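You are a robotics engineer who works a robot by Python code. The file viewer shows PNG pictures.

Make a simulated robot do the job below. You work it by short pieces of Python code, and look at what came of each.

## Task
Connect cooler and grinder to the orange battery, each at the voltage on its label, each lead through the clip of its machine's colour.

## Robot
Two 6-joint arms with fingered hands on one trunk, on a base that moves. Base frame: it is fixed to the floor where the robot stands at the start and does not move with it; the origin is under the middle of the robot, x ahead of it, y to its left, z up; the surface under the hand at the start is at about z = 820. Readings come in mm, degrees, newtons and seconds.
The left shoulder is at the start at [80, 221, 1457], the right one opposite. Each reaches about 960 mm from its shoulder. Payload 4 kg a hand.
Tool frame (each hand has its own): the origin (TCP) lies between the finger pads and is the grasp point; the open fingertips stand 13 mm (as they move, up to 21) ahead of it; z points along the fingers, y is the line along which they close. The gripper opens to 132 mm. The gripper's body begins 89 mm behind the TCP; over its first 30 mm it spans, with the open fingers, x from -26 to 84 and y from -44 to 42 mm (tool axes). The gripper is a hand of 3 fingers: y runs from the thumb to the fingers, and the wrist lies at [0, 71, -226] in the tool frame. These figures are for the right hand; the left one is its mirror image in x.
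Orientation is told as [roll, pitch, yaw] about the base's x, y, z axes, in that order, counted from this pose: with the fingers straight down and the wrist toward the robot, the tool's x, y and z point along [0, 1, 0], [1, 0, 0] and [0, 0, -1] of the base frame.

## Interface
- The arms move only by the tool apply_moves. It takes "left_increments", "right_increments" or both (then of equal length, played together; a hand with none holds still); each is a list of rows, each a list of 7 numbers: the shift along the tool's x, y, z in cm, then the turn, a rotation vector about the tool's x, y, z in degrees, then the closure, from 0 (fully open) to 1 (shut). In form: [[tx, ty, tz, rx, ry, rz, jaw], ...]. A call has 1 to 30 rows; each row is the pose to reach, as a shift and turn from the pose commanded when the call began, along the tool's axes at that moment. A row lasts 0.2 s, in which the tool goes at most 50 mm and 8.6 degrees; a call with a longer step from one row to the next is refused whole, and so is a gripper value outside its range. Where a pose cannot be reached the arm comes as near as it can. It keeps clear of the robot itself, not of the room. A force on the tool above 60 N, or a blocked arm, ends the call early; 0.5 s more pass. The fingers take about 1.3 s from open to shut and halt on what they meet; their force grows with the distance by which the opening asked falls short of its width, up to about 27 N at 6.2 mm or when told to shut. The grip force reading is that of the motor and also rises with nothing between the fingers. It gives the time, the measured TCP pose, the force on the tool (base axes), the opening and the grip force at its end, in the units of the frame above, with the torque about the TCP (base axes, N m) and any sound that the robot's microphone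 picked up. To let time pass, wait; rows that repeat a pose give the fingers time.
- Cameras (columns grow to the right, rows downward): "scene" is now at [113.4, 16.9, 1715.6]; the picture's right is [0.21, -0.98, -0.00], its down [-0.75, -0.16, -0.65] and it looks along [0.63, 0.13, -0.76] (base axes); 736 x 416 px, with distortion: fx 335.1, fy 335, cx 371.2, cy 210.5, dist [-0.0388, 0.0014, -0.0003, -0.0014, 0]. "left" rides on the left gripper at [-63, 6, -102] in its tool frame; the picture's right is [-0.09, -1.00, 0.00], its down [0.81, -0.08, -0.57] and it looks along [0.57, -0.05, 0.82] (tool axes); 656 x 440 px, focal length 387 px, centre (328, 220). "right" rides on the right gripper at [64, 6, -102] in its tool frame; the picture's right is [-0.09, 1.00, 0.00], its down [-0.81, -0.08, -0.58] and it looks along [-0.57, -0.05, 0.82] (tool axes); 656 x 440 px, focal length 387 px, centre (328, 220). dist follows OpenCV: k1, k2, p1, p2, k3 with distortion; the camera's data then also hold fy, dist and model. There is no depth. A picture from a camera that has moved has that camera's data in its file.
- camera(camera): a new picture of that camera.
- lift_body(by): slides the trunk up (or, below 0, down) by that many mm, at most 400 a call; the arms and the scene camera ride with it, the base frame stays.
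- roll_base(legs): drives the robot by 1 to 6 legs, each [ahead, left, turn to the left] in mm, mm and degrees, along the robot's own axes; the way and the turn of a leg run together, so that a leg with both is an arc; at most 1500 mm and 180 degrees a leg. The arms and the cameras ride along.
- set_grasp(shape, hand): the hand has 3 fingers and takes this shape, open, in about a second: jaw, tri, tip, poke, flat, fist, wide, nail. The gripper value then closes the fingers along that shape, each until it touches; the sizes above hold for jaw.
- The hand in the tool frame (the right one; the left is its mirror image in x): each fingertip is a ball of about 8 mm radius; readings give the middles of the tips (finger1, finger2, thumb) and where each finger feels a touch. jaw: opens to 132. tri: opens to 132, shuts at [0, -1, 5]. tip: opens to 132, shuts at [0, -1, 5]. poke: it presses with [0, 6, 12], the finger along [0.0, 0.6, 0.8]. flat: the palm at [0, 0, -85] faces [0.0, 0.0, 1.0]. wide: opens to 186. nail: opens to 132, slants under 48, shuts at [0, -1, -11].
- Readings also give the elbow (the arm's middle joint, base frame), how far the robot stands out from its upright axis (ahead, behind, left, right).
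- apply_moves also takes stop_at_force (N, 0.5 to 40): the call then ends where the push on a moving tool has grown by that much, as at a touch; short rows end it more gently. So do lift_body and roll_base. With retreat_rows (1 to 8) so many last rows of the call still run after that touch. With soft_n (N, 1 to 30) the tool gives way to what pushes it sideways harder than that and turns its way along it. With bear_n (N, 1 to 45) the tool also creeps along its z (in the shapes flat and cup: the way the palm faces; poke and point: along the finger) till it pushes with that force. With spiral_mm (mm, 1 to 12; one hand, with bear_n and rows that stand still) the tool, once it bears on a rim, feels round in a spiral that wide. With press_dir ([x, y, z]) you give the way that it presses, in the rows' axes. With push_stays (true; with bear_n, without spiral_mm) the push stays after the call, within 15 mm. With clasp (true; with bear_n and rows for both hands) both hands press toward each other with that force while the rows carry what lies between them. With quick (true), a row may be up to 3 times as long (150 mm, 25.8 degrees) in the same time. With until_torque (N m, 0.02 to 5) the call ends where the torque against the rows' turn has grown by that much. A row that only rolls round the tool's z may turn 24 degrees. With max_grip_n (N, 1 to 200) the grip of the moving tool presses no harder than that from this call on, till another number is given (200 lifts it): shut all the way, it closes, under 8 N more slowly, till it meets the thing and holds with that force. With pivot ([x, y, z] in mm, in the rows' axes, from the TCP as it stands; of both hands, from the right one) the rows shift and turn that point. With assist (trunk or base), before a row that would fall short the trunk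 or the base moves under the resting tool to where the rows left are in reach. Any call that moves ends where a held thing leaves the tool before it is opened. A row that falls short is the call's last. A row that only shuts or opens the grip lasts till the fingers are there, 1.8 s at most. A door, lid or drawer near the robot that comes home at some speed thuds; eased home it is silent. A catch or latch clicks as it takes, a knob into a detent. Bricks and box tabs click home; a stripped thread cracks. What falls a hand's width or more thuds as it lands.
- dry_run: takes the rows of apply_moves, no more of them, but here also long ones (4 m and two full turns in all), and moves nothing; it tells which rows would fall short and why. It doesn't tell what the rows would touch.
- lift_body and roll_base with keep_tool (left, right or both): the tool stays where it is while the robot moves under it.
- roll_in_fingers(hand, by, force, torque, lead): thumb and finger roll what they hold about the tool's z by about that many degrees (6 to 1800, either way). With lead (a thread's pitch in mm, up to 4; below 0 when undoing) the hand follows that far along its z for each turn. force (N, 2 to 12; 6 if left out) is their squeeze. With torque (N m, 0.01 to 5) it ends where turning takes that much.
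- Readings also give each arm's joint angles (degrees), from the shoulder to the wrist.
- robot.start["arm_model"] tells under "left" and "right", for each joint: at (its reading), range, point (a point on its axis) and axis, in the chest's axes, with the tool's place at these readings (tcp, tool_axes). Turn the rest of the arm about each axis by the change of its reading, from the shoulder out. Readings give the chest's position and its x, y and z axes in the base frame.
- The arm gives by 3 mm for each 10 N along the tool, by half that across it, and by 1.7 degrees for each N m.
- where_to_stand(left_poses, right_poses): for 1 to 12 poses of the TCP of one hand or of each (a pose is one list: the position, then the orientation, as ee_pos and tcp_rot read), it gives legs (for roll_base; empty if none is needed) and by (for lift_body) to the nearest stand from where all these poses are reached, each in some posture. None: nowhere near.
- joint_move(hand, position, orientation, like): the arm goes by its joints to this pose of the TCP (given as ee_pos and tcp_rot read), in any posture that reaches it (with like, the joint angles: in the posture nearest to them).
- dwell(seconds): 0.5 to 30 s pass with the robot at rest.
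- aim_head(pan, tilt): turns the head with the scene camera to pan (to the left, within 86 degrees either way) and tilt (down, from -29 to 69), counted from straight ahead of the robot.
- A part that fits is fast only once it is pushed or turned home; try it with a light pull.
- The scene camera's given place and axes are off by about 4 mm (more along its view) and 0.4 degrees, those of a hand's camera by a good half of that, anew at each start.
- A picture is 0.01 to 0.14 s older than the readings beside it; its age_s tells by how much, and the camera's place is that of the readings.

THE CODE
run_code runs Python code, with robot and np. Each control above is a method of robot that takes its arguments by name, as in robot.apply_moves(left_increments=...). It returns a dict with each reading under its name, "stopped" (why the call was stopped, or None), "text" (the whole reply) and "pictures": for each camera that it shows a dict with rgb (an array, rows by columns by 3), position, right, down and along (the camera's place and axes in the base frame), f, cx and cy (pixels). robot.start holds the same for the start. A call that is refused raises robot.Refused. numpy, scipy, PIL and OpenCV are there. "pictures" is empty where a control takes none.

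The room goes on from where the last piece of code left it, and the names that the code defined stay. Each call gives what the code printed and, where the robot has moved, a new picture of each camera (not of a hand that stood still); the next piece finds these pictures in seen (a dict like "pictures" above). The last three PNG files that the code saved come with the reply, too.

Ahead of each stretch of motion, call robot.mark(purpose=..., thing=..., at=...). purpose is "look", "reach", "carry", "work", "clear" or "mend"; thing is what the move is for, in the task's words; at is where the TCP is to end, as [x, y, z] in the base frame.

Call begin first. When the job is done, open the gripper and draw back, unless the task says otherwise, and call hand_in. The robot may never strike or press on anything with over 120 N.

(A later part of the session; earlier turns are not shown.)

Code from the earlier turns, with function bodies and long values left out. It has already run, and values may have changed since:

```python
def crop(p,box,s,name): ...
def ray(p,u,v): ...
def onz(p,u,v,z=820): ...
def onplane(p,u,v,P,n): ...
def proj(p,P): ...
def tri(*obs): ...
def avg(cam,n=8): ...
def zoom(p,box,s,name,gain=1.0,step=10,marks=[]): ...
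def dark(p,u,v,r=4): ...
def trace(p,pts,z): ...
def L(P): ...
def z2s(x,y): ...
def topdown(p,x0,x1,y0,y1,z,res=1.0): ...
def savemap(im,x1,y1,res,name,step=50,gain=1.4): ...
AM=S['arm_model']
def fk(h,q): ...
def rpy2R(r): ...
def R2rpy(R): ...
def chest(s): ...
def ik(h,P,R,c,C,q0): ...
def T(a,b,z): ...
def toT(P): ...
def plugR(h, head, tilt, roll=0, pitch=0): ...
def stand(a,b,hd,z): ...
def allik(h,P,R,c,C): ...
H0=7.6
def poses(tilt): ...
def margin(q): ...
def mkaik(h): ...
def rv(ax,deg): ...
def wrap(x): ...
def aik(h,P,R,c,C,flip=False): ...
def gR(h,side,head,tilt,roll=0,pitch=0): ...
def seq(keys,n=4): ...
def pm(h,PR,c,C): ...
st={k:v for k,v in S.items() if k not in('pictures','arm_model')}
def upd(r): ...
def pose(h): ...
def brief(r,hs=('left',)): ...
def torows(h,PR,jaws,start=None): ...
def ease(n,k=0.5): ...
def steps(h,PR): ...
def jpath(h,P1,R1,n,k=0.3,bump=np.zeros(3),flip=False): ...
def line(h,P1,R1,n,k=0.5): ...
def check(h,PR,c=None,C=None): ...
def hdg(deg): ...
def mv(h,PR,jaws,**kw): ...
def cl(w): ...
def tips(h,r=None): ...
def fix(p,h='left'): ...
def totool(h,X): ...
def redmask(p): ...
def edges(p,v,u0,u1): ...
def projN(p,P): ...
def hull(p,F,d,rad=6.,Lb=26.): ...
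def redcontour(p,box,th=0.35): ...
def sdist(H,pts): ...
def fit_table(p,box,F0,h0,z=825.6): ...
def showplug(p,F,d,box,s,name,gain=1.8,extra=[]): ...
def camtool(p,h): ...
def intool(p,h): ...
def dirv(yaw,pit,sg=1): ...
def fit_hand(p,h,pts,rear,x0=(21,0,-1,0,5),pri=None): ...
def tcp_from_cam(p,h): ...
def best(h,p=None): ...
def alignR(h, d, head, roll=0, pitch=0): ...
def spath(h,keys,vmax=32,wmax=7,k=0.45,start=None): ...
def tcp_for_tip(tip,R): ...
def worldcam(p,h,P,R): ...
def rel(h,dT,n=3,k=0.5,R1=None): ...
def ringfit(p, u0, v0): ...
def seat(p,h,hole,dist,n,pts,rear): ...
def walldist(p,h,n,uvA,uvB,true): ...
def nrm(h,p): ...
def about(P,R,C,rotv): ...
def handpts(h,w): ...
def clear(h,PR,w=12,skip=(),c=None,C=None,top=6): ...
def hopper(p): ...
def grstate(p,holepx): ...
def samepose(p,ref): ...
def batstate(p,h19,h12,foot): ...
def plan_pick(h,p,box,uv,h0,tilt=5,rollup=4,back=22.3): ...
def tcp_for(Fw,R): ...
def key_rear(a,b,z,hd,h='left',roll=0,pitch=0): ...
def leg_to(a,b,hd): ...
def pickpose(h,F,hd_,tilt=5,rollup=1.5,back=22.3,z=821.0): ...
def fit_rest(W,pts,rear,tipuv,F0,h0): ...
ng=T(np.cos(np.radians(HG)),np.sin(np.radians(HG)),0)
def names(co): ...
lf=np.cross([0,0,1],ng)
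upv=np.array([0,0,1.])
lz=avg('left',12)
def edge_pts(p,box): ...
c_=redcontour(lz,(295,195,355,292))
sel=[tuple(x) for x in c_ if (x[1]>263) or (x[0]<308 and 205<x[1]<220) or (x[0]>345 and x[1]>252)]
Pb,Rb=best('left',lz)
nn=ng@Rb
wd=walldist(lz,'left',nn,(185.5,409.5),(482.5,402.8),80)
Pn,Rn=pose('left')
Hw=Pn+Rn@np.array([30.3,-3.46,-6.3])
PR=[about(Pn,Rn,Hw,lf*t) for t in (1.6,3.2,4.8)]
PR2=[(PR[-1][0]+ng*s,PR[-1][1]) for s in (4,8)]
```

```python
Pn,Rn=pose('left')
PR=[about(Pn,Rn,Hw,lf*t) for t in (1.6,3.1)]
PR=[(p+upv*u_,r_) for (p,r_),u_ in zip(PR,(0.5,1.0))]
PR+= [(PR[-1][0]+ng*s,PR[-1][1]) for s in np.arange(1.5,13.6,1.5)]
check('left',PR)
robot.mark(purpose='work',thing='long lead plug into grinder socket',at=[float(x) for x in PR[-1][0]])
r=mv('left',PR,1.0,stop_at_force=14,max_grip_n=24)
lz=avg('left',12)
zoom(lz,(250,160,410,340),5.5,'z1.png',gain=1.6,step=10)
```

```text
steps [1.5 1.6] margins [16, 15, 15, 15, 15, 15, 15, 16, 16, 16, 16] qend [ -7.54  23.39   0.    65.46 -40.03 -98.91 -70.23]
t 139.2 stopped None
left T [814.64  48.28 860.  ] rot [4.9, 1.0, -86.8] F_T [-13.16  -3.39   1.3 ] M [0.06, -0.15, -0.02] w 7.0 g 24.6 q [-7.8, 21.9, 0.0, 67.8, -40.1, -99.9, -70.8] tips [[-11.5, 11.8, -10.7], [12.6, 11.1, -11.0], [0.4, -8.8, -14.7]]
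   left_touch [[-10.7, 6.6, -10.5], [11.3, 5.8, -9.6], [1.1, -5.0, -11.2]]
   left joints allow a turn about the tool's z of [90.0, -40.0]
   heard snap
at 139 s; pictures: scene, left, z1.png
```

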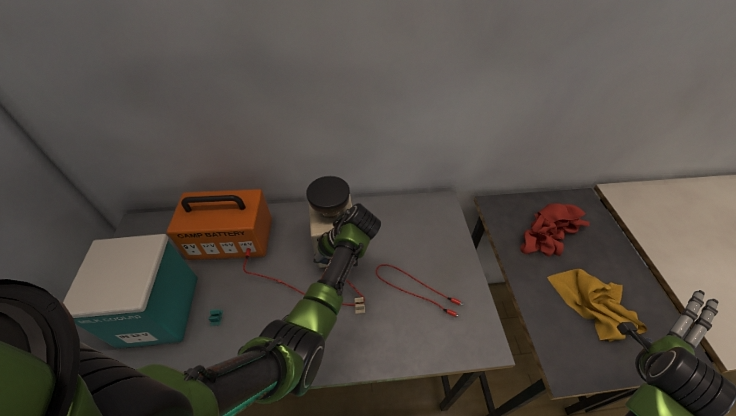

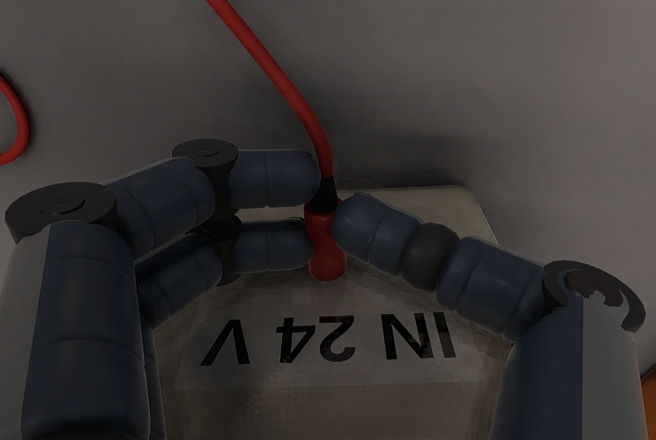

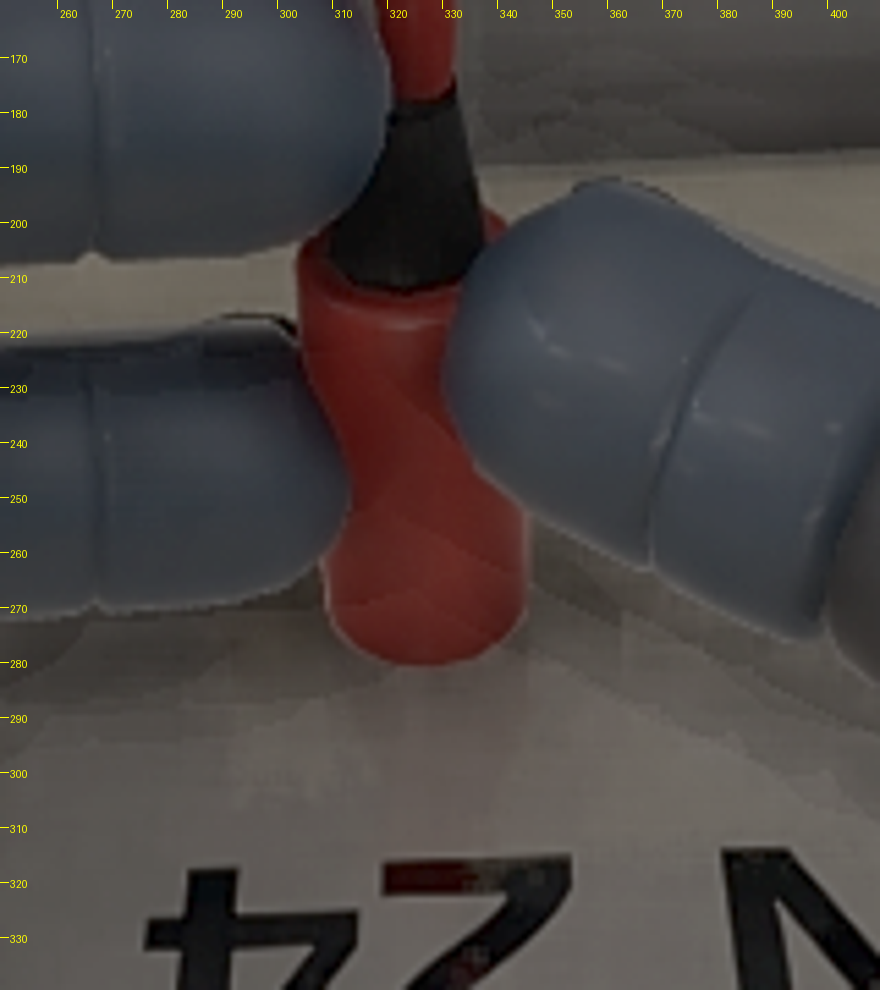

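```python
Pn,Rn=pose('left')
PR=[(Pn-ng*s,Rn) for s in (2.5,5,6.3,7.2,7.2)]
robot.mark(purpose='work',thing='light pull on the plug in the grinder',at=[float(x) for x in Pn-ng*1.5])
r=mv('left',PR,1.0)
lz=avg('left',8)
zoom(lz,(250,160,410,340),5.5,'z1.png',gain=1.6,step=10)
```

```text
t 140.3 stopped None
left T [814.11  48.05 860.2 ] rot [4.9, 0.8, -86.7] F_T [-3.21 -1.39 -1.1 ] M [-0.02, -0.03, 0.0] w 7.0 g 24.3 q [-7.9, 21.6, 0.0, 68.6, -40.1, -100.3, -70.7] tips [[-11.5, 11.8, -10.7], [12.6, 11.1, -11.0], [0.4, -8.8, -14.7]]
   left_touch [[-12.4, 6.3, -10.1], [11.3, 5.9, -9.9], [1.5, -4.2, -11.5]]
   left joints allow a turn about the tool's z of [90.0, -30.0]
at 140 s; pictures: scene, z1.png
```

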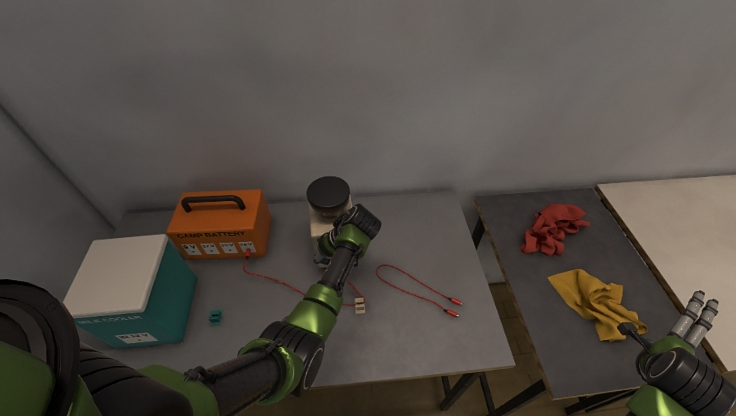

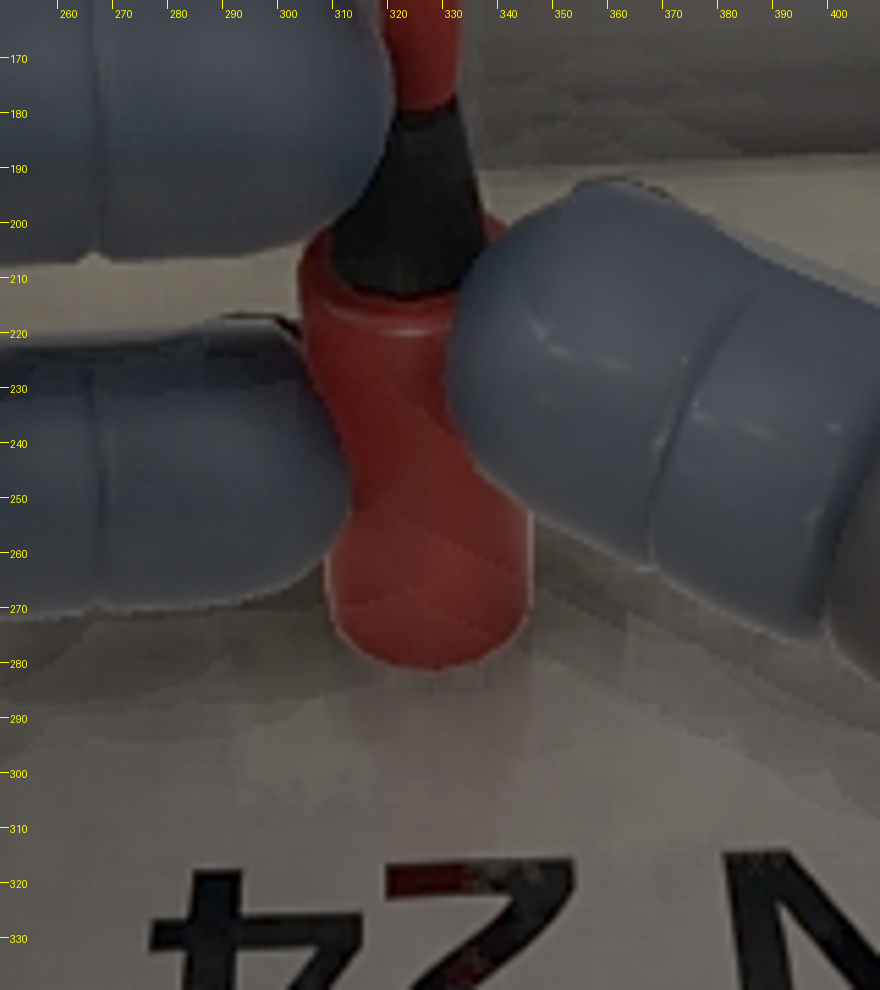

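```python
Pn,Rn=pose('left')
PR=[(Pn-ng*s,Rn) for s in (1.8,3.4,4.5,4.5)]
r=mv('left',PR,1.0)
lz=avg('left',8)
zoom(lz,(250,160,410,340),5.5,'z1.png',gain=1.6,step=10)
```

```text
t 141.4 stopped None
left T [812.65  48.45 859.4 ] rot [5.1, 0.8, -86.5] F_T [ 7.8  -0.54  0.2 ] M [-0.02, 0.08, 0.02] w 6.9 g 24.1 q [-8.1, 20.9, 0.0, 69.8, -40.2, -100.7, -70.7] tips [[-11.5, 11.8, -10.7], [12.6, 11.1, -11.0], [0.4, -8.8, -14.7]]
   left_touch [[-10.3, 6.2, -10.5], [11.6, 5.8, -9.9], [0.7, -4.4, -11.5]]
   left joints allow a turn about the tool's z of [90.0, -30.0]
at 141 s; pictures: scene, z1.png
```

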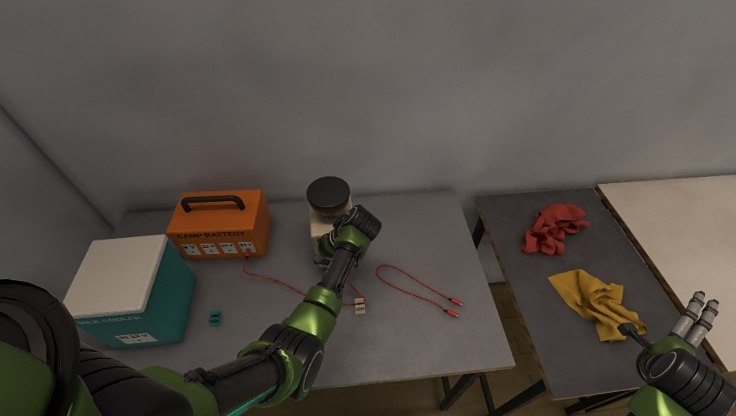

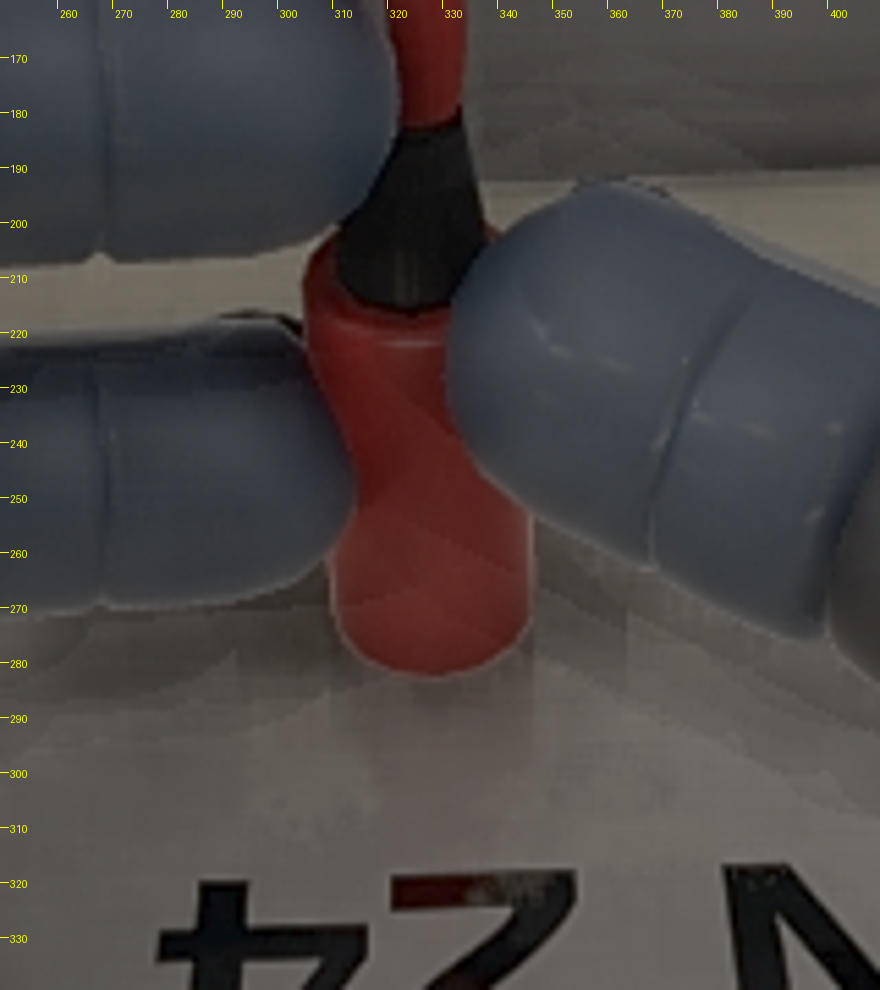

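```python
sc=avg('scene',12)
zoom(sc,(430,280,480,330),16,'z1.png',gain=1.2,step=5)
print(AM['left']['range'])
c,C=chest(st); print(toT(c), st['robot x, y, heading'])
FA=T(646,-272,825.6)
for hd_ in (-110,-121.6,-130):
    Pg,Ra=pickpose('left',FA,H0+hd_)
    print(hd_,toT(Pg),aik('left',Pg,Ra,c,C),aik('left',Pg+[0,0,100],Ra,c,C)[1])
def hrange(Pt,c,C,tilt=5):
    ok=[hd_ for hd_ in range(-180,180,2) if aik('left',Pt,gR('left','rear',H0+hd_,tilt),c,C)[1]>3]
    return (min(ok),max(ok)) if ok else None
for sa,sb,sh in [(185,260,-10),(185,330,-10),(185,400,-10),(150,400,-10),(185,400,-20),(150,480,-20)]:
    c2,C2=stand(sa,sb,sh,1456)
    print((sa,sb,sh),'cool',hrange(T(605,555,858),c2,C2),'pickB',hrange(T(560,400,821),c2,C2),'teal',hrange(T(700,353,821),c2,C2),'bat',hrange(T(870,427,858),c2,C2))
print({k:v for k,v in st.items() if 'stand' in k or 'out' in k})
```

```text
[[-107.0, 107.0], [-66.0, 124.0], [0.0, 0.0], [2.0, 147.0], [-164.0, 164.0], [-115.0, 115.0], [-172.0, 172.0]]
[ 185.1    11.12 1456.  ] [176.4, 36.4, -10.1]
-110 [ 653.34 -251.39  821.  ] (array([ -37.9 ,   18.5 ,    0.  ,   66.79,  -20.64,  -51.4 , -137.77]), np.float64(34.23383546083767)) 27.83169728405568
-121.6 [ 657.33 -253.29  821.  ] (array([ -36.08,   18.83,    0.  ,   66.32,  -10.74,  -47.6 , -154.66]), np.float64(17.343992290944698)) 13.885251270810045
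-130 [ 659.94 -255.15  821.  ] (array([ -34.83,   19.48,    0.  ,   65.35,   -2.65,  -46.16, -167.7 ]), np.float64(4.299889812769948)) 3.445933469210331
(185, 260, -10) cool (-166, 40) pickB (-180, 178) teal (-180, 178) bat (-180, 178)
(185, 330, -10) cool (-180, 26) pickB (-180, 178) teal (-180, 178) bat (-180, 178)
(185, 400, -10) cool (-180, 178) pickB (-180, 178) teal (-180, 178) bat (-180, 178)
(150, 400, -10) cool (-180, 178) pickB (-180, 178) teal (-180, 178) bat (-180, 178)
(185, 400, -20) cool (-180, 178) pickB (-180, 178) teal (-180, 178) bat (-180, 178)
(150, 480, -20) cool (-180, 178) pickB (-180, 178) teal (-180, 178) bat (-180, 178)
{'stands out': [636.0, 290.0, 302.0, 538.0], "left joints allow a turn about the tool's z of": [90.0, -30.0], "right joints allow a turn about the tool's z of": [170.0, -170.0], 'left hand out of reach, approached as far as the arm can': 'row 6 (row 6: the arm is stretched; short by 12.0 mm and 4.0 degrees)'}
at 141 s; pictures: z1.png
```

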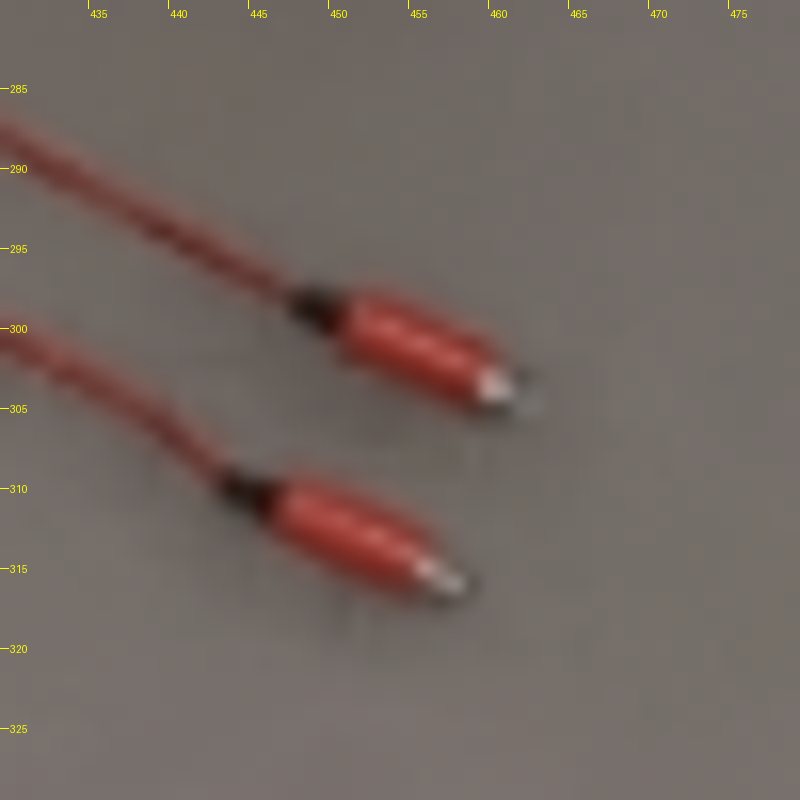

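```python
Pn,Rn=pose('left')
fa=onz(sc,455.3,314.7,825.6); ra=onz(sc,443,309.4,825.6); print(toT(fa),toT(ra), np.degrees(np.arctan2(*(toT(fa)-toT(ra))[[1,0]])))
Pg,Ra=pickpose('left',FA,H0-121.6)
Pc=Pn+ng*3.2   # neutral command
rel=[(Pc,Rn),(Pc,Rn),(Pc,Rn)]
Pn2=Pn+ng*1.0
k1=(Pn2+np.array([0,0,32])-ng*6,Rn)
k2=(T(770,10,935),gR('left','rear',H0-20,8))
k3=(T(690,-170,920),gR('left','rear',H0-90,6))
k4=(Pg+np.array([0,0,42]),Ra)
path=spath('left',[k1,k2,k3,k4],vmax=36,wmax=6.5,start=(Pn2,Rn))
print(len(path)); check('left',path); clear('left',path,w=26)
rows=torows('left',path,cl(22))
d_=robot.dry_run(left_increments=rows[:30]); print(d_['text'][:800])
```

```text
[ 642.83 -274.21  825.6 ] [ 661.59 -243.78  825.6 ] -121.6441512342671
24
steps [23.42  7.  ] margins [12, 10, 9, 9, 11, 14, 18, 21, 24, 27, 29, 32, 34, 36, 38, 40, 42, 38, 34, 30, 26, 22, 19, 16] qend [ -36.09   17.87    0.     74.76   -9.68  -54.98 -156.35]
clearance [((9.2, 'palm', 0), 'gr'), ((33.4, 'wrist', 0), 'hop'), ((45.5, 'fd', 23), 'table'), ((86.5, 'fd', 0), 'clipC'), ((173.6, 'tm', 0), 'bat'), ((241.6, 'tm', 0), 'handle')]
every row is in reach
left fingertips at the last pose, as now bent (base frame): [[677.0, -148.0, 874.0], [666.0, -170.0, 876.0], [689.0, -168.0, 878.0]]
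at 141 s; pictures: scene
```

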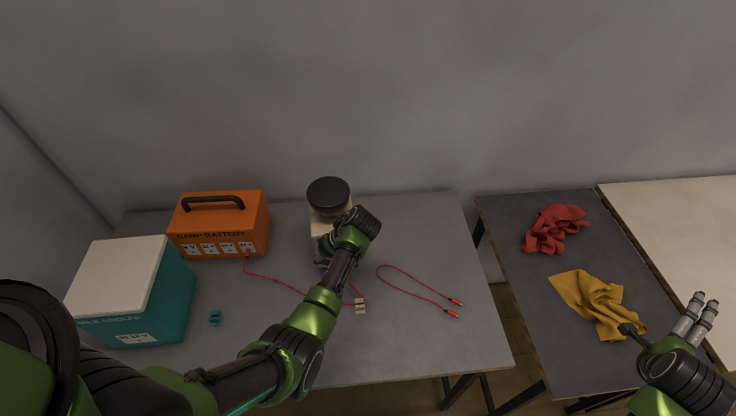

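```python
Pn,Rn=pose('left')
robot.mark(purpose='clear',thing='long lead plug in the grinder',at=[float(x) for x in k1[0]])
r=mv('left',[(Pn+ng*3.6,Rn)]*2,[1.0,cl(26)])
assert r['left_width']>20 and np.linalg.norm(r['left_ft_force'])<3
Pn,Rn=pose('left')
k1=(Pn+np.array([0,0,32])-ng*6,Rn)
path=spath('left',[k1,k2,k3,k4],vmax=38,wmax=7)
check('left',path)
robot.mark(purpose='reach',thing='near plug of the short lead',at=[float(x) for x in Pg])
jw=[cl(26)]*6+list(np.linspace(cl(26),cl(22),len(path)-6))
jw=[cl(26)]*(len(path)//2)+[cl(22)]*(len(path)-len(path)//2)
r=mv('left',path,jw)
lz=avg('left',10)
zoom(lz,(220,120,440,340),4.5,'z1.png',gain=1.6,step=10)
sc=avg('scene',8)
zoom(sc,(220,200,400,330),6,'z2.png',gain=1.3,step=10)
```

```text
t 142.5 stopped None
left T [812.11  49.73 860.9 ] rot [4.9, 0.9, -86.6] F_T [ 0.   0.  -0.5] M [-0.01, 0.02, -0.01] w 26.5 g 0.0 q [-8.0, 21.1, 0.0, 69.4, -40.2, -100.5, -70.9] tips [[-12.1, 21.7, -11.7], [12.1, 22.0, -10.2], [0.0, -22.2, -11.8]]
   left joints allow a turn about the tool's z of [90.0, -30.0]
steps [24.33  7.28] margins [12, 10, 9, 9, 12, 15, 19, 22, 25, 28, 31, 33, 35, 37, 39, 42, 39, 35, 30, 26, 22, 19, 15] qend [ -35.93   18.07    0.     74.45   -9.53  -54.87 -156.53]
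t 147.6 stopped None
left T [ 657.13 -257.37  862.3 ] rot [4.9, -1.4, 152.8] F_T [0.57 0.53 0.  ] M [0.01, 0.0, 0.0] w 22.4 g 0.0 q [-36.6, 17.8, 0.0, 75.0, -10.1, -55.1, -155.9] tips [[-12.4, 18.8, -10.1], [12.0, 20.1, -9.8], [0.7, -21.1, -11.8]]
   left joints allow a turn about the tool's z of [10.0, -130.0]
at 148 s; pictures: scene, left, z1.png, z2.png
```

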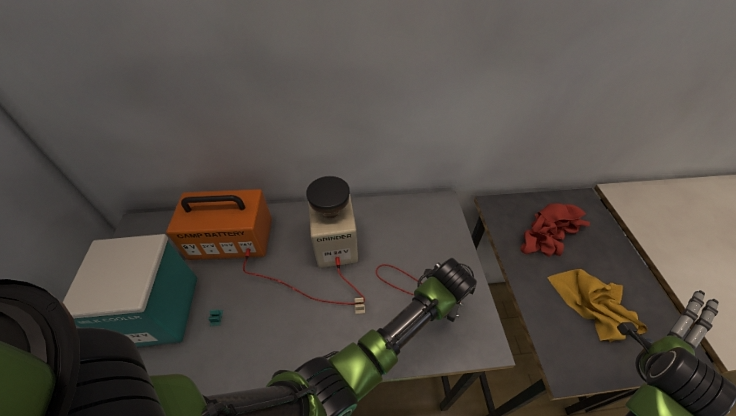

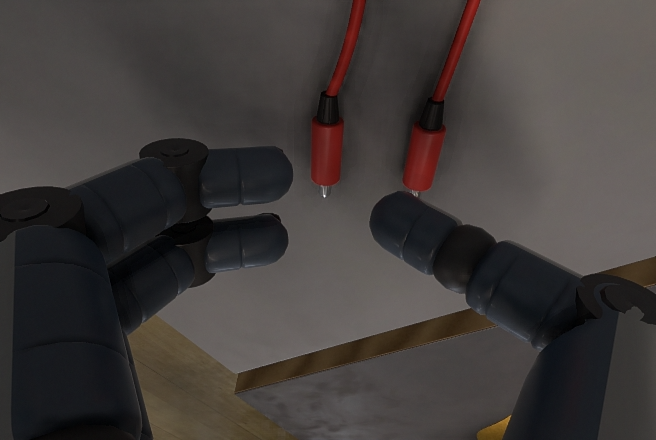

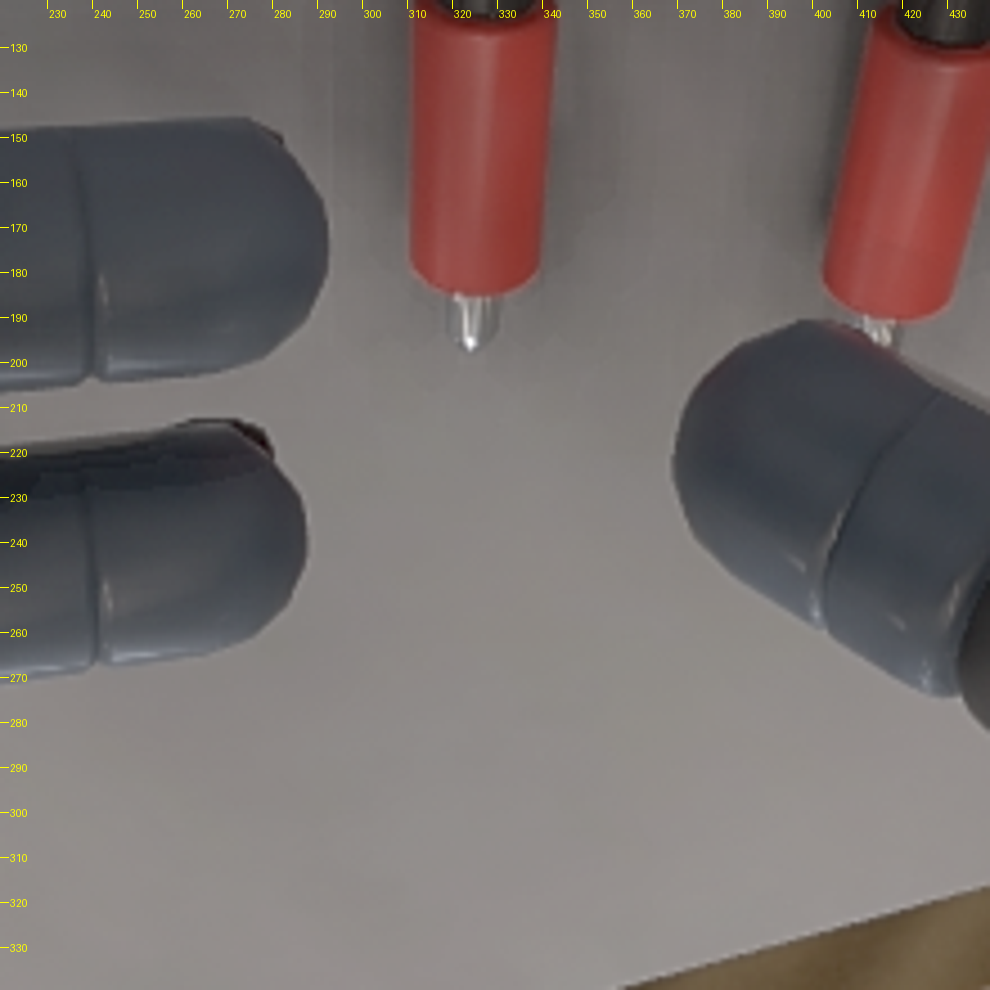

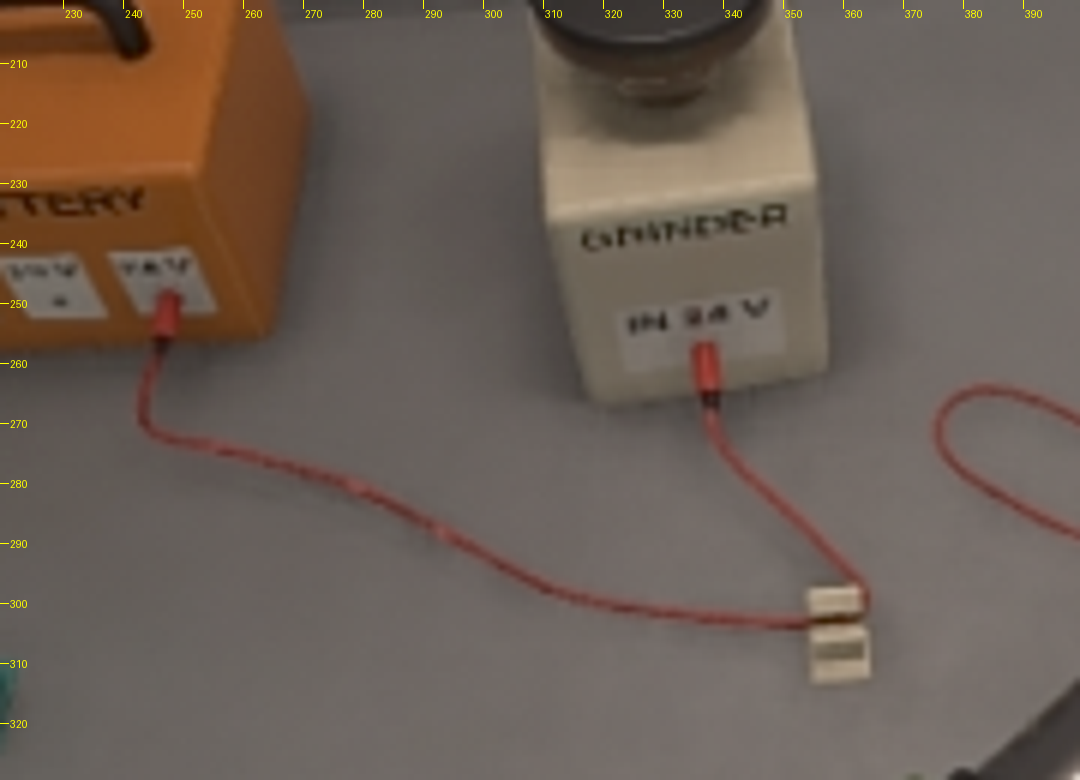

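```python
Pg,Ra=plan_pick('left',lz,(303,110,350,190),(325,176),H0-121.6,tilt=5,rollup=1.5)
print(toT(Pg),R2rpy(Ra))
import linecache
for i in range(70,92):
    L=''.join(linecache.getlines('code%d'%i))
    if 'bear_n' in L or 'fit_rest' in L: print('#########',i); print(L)
```

```text
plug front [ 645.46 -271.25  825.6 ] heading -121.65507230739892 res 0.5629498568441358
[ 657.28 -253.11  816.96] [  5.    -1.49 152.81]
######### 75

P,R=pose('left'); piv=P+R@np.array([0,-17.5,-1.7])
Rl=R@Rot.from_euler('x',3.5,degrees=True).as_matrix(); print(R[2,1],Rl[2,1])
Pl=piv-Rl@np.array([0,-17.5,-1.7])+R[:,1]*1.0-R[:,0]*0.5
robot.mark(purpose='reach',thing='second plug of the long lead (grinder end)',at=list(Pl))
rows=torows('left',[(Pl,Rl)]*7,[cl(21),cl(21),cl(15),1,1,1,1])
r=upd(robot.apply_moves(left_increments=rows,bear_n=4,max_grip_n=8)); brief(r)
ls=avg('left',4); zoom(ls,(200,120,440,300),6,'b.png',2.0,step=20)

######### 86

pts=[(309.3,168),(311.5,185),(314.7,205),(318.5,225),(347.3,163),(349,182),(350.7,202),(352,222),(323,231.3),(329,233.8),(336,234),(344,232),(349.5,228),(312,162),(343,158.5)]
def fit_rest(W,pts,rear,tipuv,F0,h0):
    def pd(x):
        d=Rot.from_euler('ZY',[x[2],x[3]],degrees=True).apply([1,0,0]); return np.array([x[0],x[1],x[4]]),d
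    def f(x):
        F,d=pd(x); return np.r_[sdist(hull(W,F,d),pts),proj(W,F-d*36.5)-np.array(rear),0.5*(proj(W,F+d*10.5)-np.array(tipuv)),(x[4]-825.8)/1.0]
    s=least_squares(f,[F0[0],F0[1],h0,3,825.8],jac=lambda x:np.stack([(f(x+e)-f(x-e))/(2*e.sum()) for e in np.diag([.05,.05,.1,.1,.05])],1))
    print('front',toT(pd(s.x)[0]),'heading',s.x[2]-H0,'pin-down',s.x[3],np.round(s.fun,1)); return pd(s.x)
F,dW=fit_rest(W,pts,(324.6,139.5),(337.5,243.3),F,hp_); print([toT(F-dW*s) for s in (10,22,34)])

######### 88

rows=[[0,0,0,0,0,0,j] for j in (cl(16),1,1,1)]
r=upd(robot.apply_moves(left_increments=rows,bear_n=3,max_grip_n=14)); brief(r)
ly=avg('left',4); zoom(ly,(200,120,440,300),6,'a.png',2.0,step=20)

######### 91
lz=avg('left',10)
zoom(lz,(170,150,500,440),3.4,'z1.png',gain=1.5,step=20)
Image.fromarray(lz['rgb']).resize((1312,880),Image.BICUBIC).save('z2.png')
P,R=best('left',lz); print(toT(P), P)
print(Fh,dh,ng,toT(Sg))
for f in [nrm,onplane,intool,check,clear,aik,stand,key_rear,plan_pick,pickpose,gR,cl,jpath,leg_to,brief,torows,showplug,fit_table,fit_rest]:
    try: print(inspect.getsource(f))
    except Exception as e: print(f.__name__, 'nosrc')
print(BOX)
at 148 s; pictures: a.png
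```

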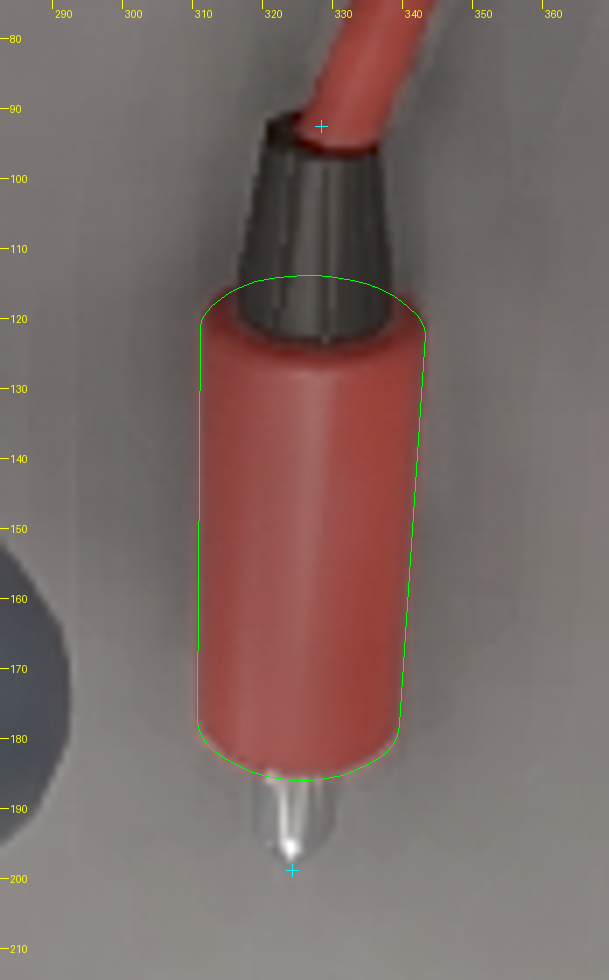

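```python
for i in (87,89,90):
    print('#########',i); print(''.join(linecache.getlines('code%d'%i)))
Pb,Rb=best('left',lz); print(toT(Pb),toT(pose('left')[0]))
```

```text
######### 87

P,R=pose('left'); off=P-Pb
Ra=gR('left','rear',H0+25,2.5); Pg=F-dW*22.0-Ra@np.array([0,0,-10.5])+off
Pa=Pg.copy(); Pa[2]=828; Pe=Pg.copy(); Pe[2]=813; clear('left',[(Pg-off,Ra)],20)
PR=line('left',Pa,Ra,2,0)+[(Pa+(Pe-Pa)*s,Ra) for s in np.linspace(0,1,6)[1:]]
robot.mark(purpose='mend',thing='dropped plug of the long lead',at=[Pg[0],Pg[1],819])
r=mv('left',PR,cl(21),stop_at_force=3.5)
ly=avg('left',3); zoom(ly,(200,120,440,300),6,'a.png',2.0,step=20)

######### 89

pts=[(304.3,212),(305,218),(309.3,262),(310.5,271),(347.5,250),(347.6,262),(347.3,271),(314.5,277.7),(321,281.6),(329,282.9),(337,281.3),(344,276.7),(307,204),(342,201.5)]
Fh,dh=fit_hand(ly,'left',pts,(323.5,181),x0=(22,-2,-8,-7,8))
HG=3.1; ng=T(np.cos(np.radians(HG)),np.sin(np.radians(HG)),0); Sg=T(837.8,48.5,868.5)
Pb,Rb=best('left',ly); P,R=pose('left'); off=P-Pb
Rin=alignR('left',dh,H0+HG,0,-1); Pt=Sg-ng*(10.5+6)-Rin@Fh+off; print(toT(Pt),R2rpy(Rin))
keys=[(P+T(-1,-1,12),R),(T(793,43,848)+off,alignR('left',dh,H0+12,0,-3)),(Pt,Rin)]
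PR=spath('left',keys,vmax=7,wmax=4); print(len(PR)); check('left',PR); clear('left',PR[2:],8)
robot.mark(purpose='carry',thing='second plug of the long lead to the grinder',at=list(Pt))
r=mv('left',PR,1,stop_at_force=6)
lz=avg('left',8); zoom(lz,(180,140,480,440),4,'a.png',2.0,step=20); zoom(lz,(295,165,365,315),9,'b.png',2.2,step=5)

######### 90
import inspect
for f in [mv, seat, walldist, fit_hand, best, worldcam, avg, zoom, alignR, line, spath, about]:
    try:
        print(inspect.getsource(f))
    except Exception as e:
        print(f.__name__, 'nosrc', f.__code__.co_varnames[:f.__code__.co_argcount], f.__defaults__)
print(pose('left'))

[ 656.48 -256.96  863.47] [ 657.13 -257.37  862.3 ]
at 148 s; pictures: none, as the robot has not moved
```

```python
Pn,Rn=pose('left'); Pb,Rb=best('left',lz); off=Pn-Pb
FA=T(645.46,-271.25,825.6)
Pg,Ra=pickpose('left',FA,H0-121.65,z=820.7); Pg=Pg+off
PR=line('left',Pg,Ra,6,0.6); check('left',PR)
robot.mark(purpose='reach',thing='near plug of the short lead',at=[float(x) for x in Pg])
r=mv('left',PR,cl(22),stop_at_force=4)
ly=avg('left',4); zoom(ly,(200,120,440,320),5,'a.png',2.0,step=20)
```

```text
steps [9.08 0.03] margins [16, 16, 16, 17, 17, 17] qend [ -35.78   18.99    0.     65.79  -10.42  -47.2  -155.05]
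t 149.8 stopped None
left T [ 656.   -249.96  821.3 ] rot [5.0, -1.4, 152.9] F_T [-0.38  0.15  1.  ] M [0.03, 0.0, 0.02] w 22.4 g 0.0 q [-36.1, 17.9, 0.0, 67.9, -10.8, -48.1, -154.7] tips [[-12.4, 18.8, -10.1], [12.0, 20.1, -9.8], [0.7, -21.1, -11.8]]
   left joints allow a turn about the tool's z of [10.0, -100.0]
at 150 s; pictures: scene, left, a.png
```

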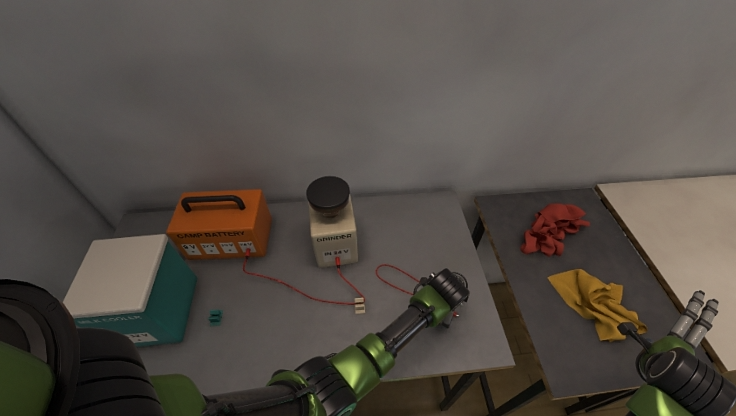

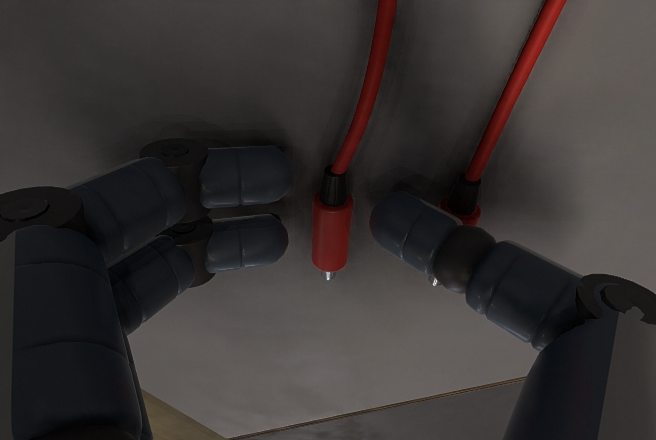

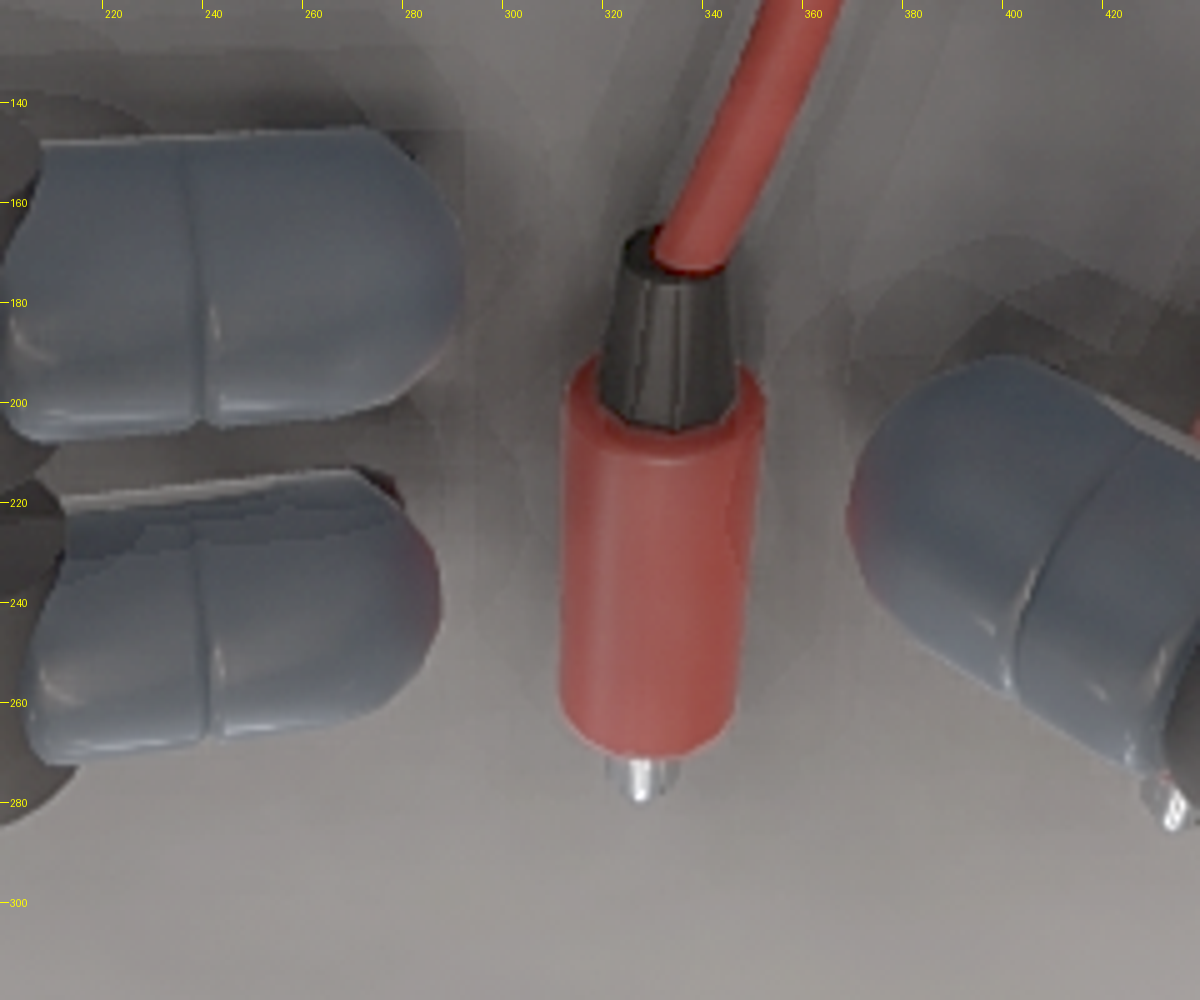

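```python
c_=redcontour(ly,(305,186,358,276)); sel=[tuple(x) for x in c_ if x[1]>203 and (x[1]>225 or x[0]<315 or x[0]>349)][::14]
F3,d3=fit_hand(ly,'left',sel,(334.5,169.5),x0=(22,-1,-3,-3,5))
Pb,Rb=best('left',ly); print(toT(Pb), 'pred F tool',Rb.T@(FA-Pb), 'F world',toT(Pb+Rb@F3))
W=worldcam(ly,'left',Pb,Rb); print(proj(W,FA),proj(intool(ly,'left'),F3))
```

```text
fit [21.61, -2.22, -3.38, -3.08, 7.44] res [ 0.3 -0.2 -0.1 -0.1 -0.1 -0.  -0.2 -0.2 -0.1 -0.1 -0.1 -0.   0.3  0.1
  0.1 -0.1  0.1 -0.2  0.1  0.  -0.   0.4  0.6  0.  -0.3 -0.1 -0.3 -0.1
  0.2  0.1 -0.   0.1 -0.  -0.2  0.2 -0.2 -0.1  0.1 -0.1  0.   0.2 -0.2
  0.2 -0.2 -0.1 -0.1 -0.2  0.8 -0.1]
[ 656.24 -250.85  821.69] pred F tool [23.17 -2.64 -1.97] F world [ 646.1  -269.65  826.88]
[329.86 259.91] [329.08 259.08]
at 150 s; pictures: none, as the robot has not moved
```

```python
Pn,Rn=pose('left')
Pl=Pn+np.array([0,0,-0.8])
r=mv('left',[(Pl,Rn)]*3,[cl(16),1,1],max_grip_n=10)
ly=avg('left',6); zoom(ly,(200,120,440,320),5,'a.png',2.0,step=20)
```

```text
t 151.8 stopped None
left T [ 656.22 -251.4   819.4 ] rot [5.0, -1.4, 152.9] F_T [-0.54 -0.23  1.9 ] M [-0.01, 0.05, 0.0] w 3.4 g 4.7 q [-36.1, 17.9, 0.0, 67.7, -10.9, -47.9, -154.6] tips [[-11.4, 10.1, -10.0], [11.9, 11.0, -10.6], [-0.1, -11.4, -11.8]]
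   left_mean force [-0.21, 0.41, 1.27]
   left_touch [[-10.9, 4.0, -7.1], [11.0, 5.1, -7.6], [-0.2, -5.8, -8.0]]
   right_mean force [-0.02, -0.45, -0.09]
   left joints allow a turn about the tool's z of [10.0, -100.0]
at 152 s; pictures: scene, left, a.png
```

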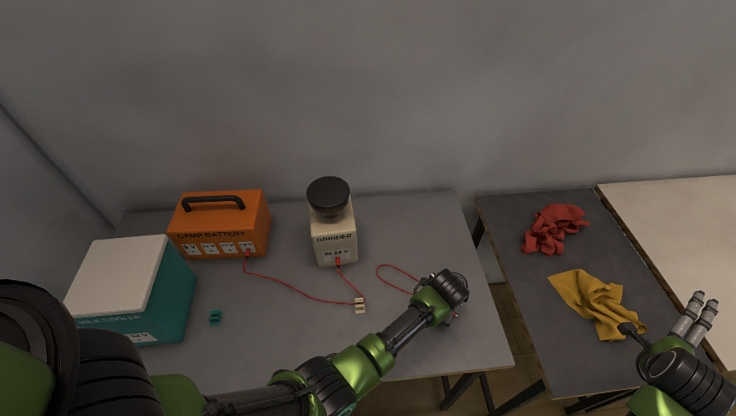

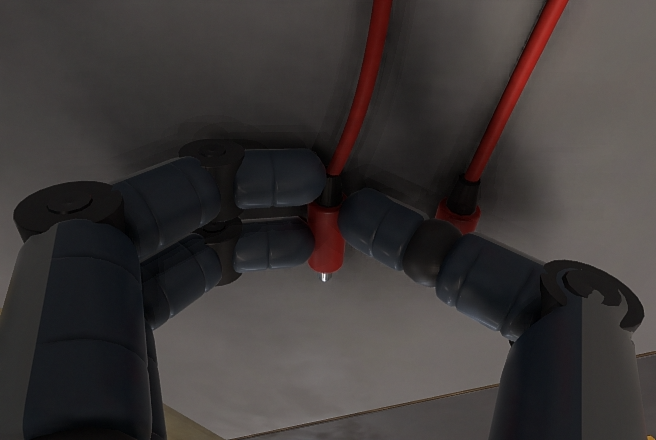

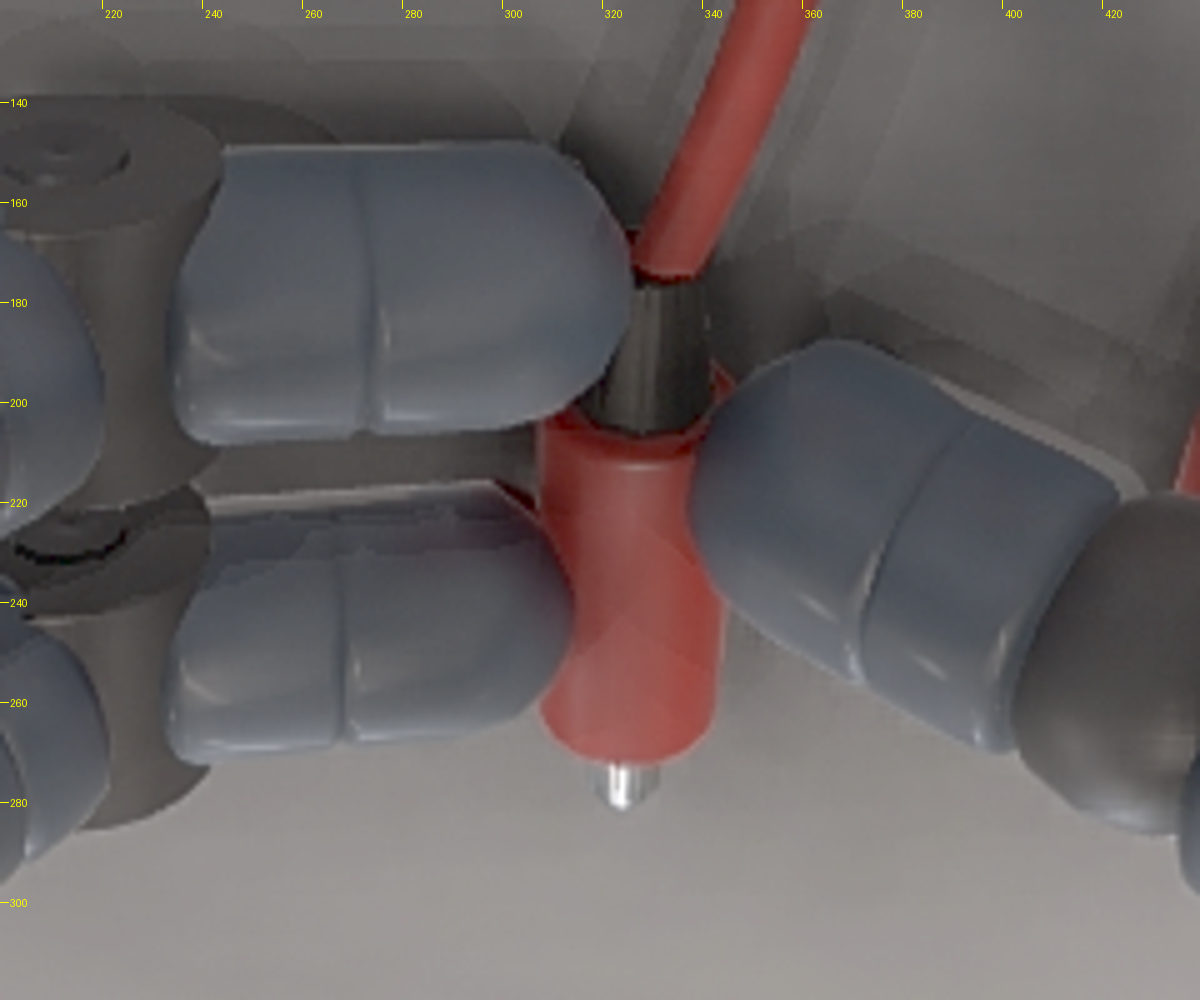

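```python
Pn,Rn=pose('left')
PR=[(Pn+np.array([0,0,z_]),Rn) for z_ in (4,11,19,27,33)]
robot.mark(purpose='carry',thing='near plug of the short lead',at=[float(x) for x in PR[-1][0]])
r=mv('left',PR,1)
ly=avg('left',6); zoom(ly,(200,120,440,320),5,'a.png',2.0,step=20)
```

```text
t 153.3 stopped None
left T [ 658.63 -250.71  851.3 ] rot [5.0, -1.4, 152.9] F_T [0.19 0.68 0.8 ] M [0.01, -0.01, 0.03] w 3.4 g 4.4 q [-35.9, 17.1, 0.0, 74.0, -9.9, -53.2, -156.2] tips [[-11.4, 10.1, -10.0], [11.9, 11.0, -10.6], [-0.1, -11.4, -11.8]]
   left_touch [[-11.2, 3.5, -7.6], [10.8, 5.4, -7.1], [0.6, -4.9, -8.3]]
   left joints allow a turn about the tool's z of [10.0, -120.0]
at 153 s; pictures: scene, left, a.png
```

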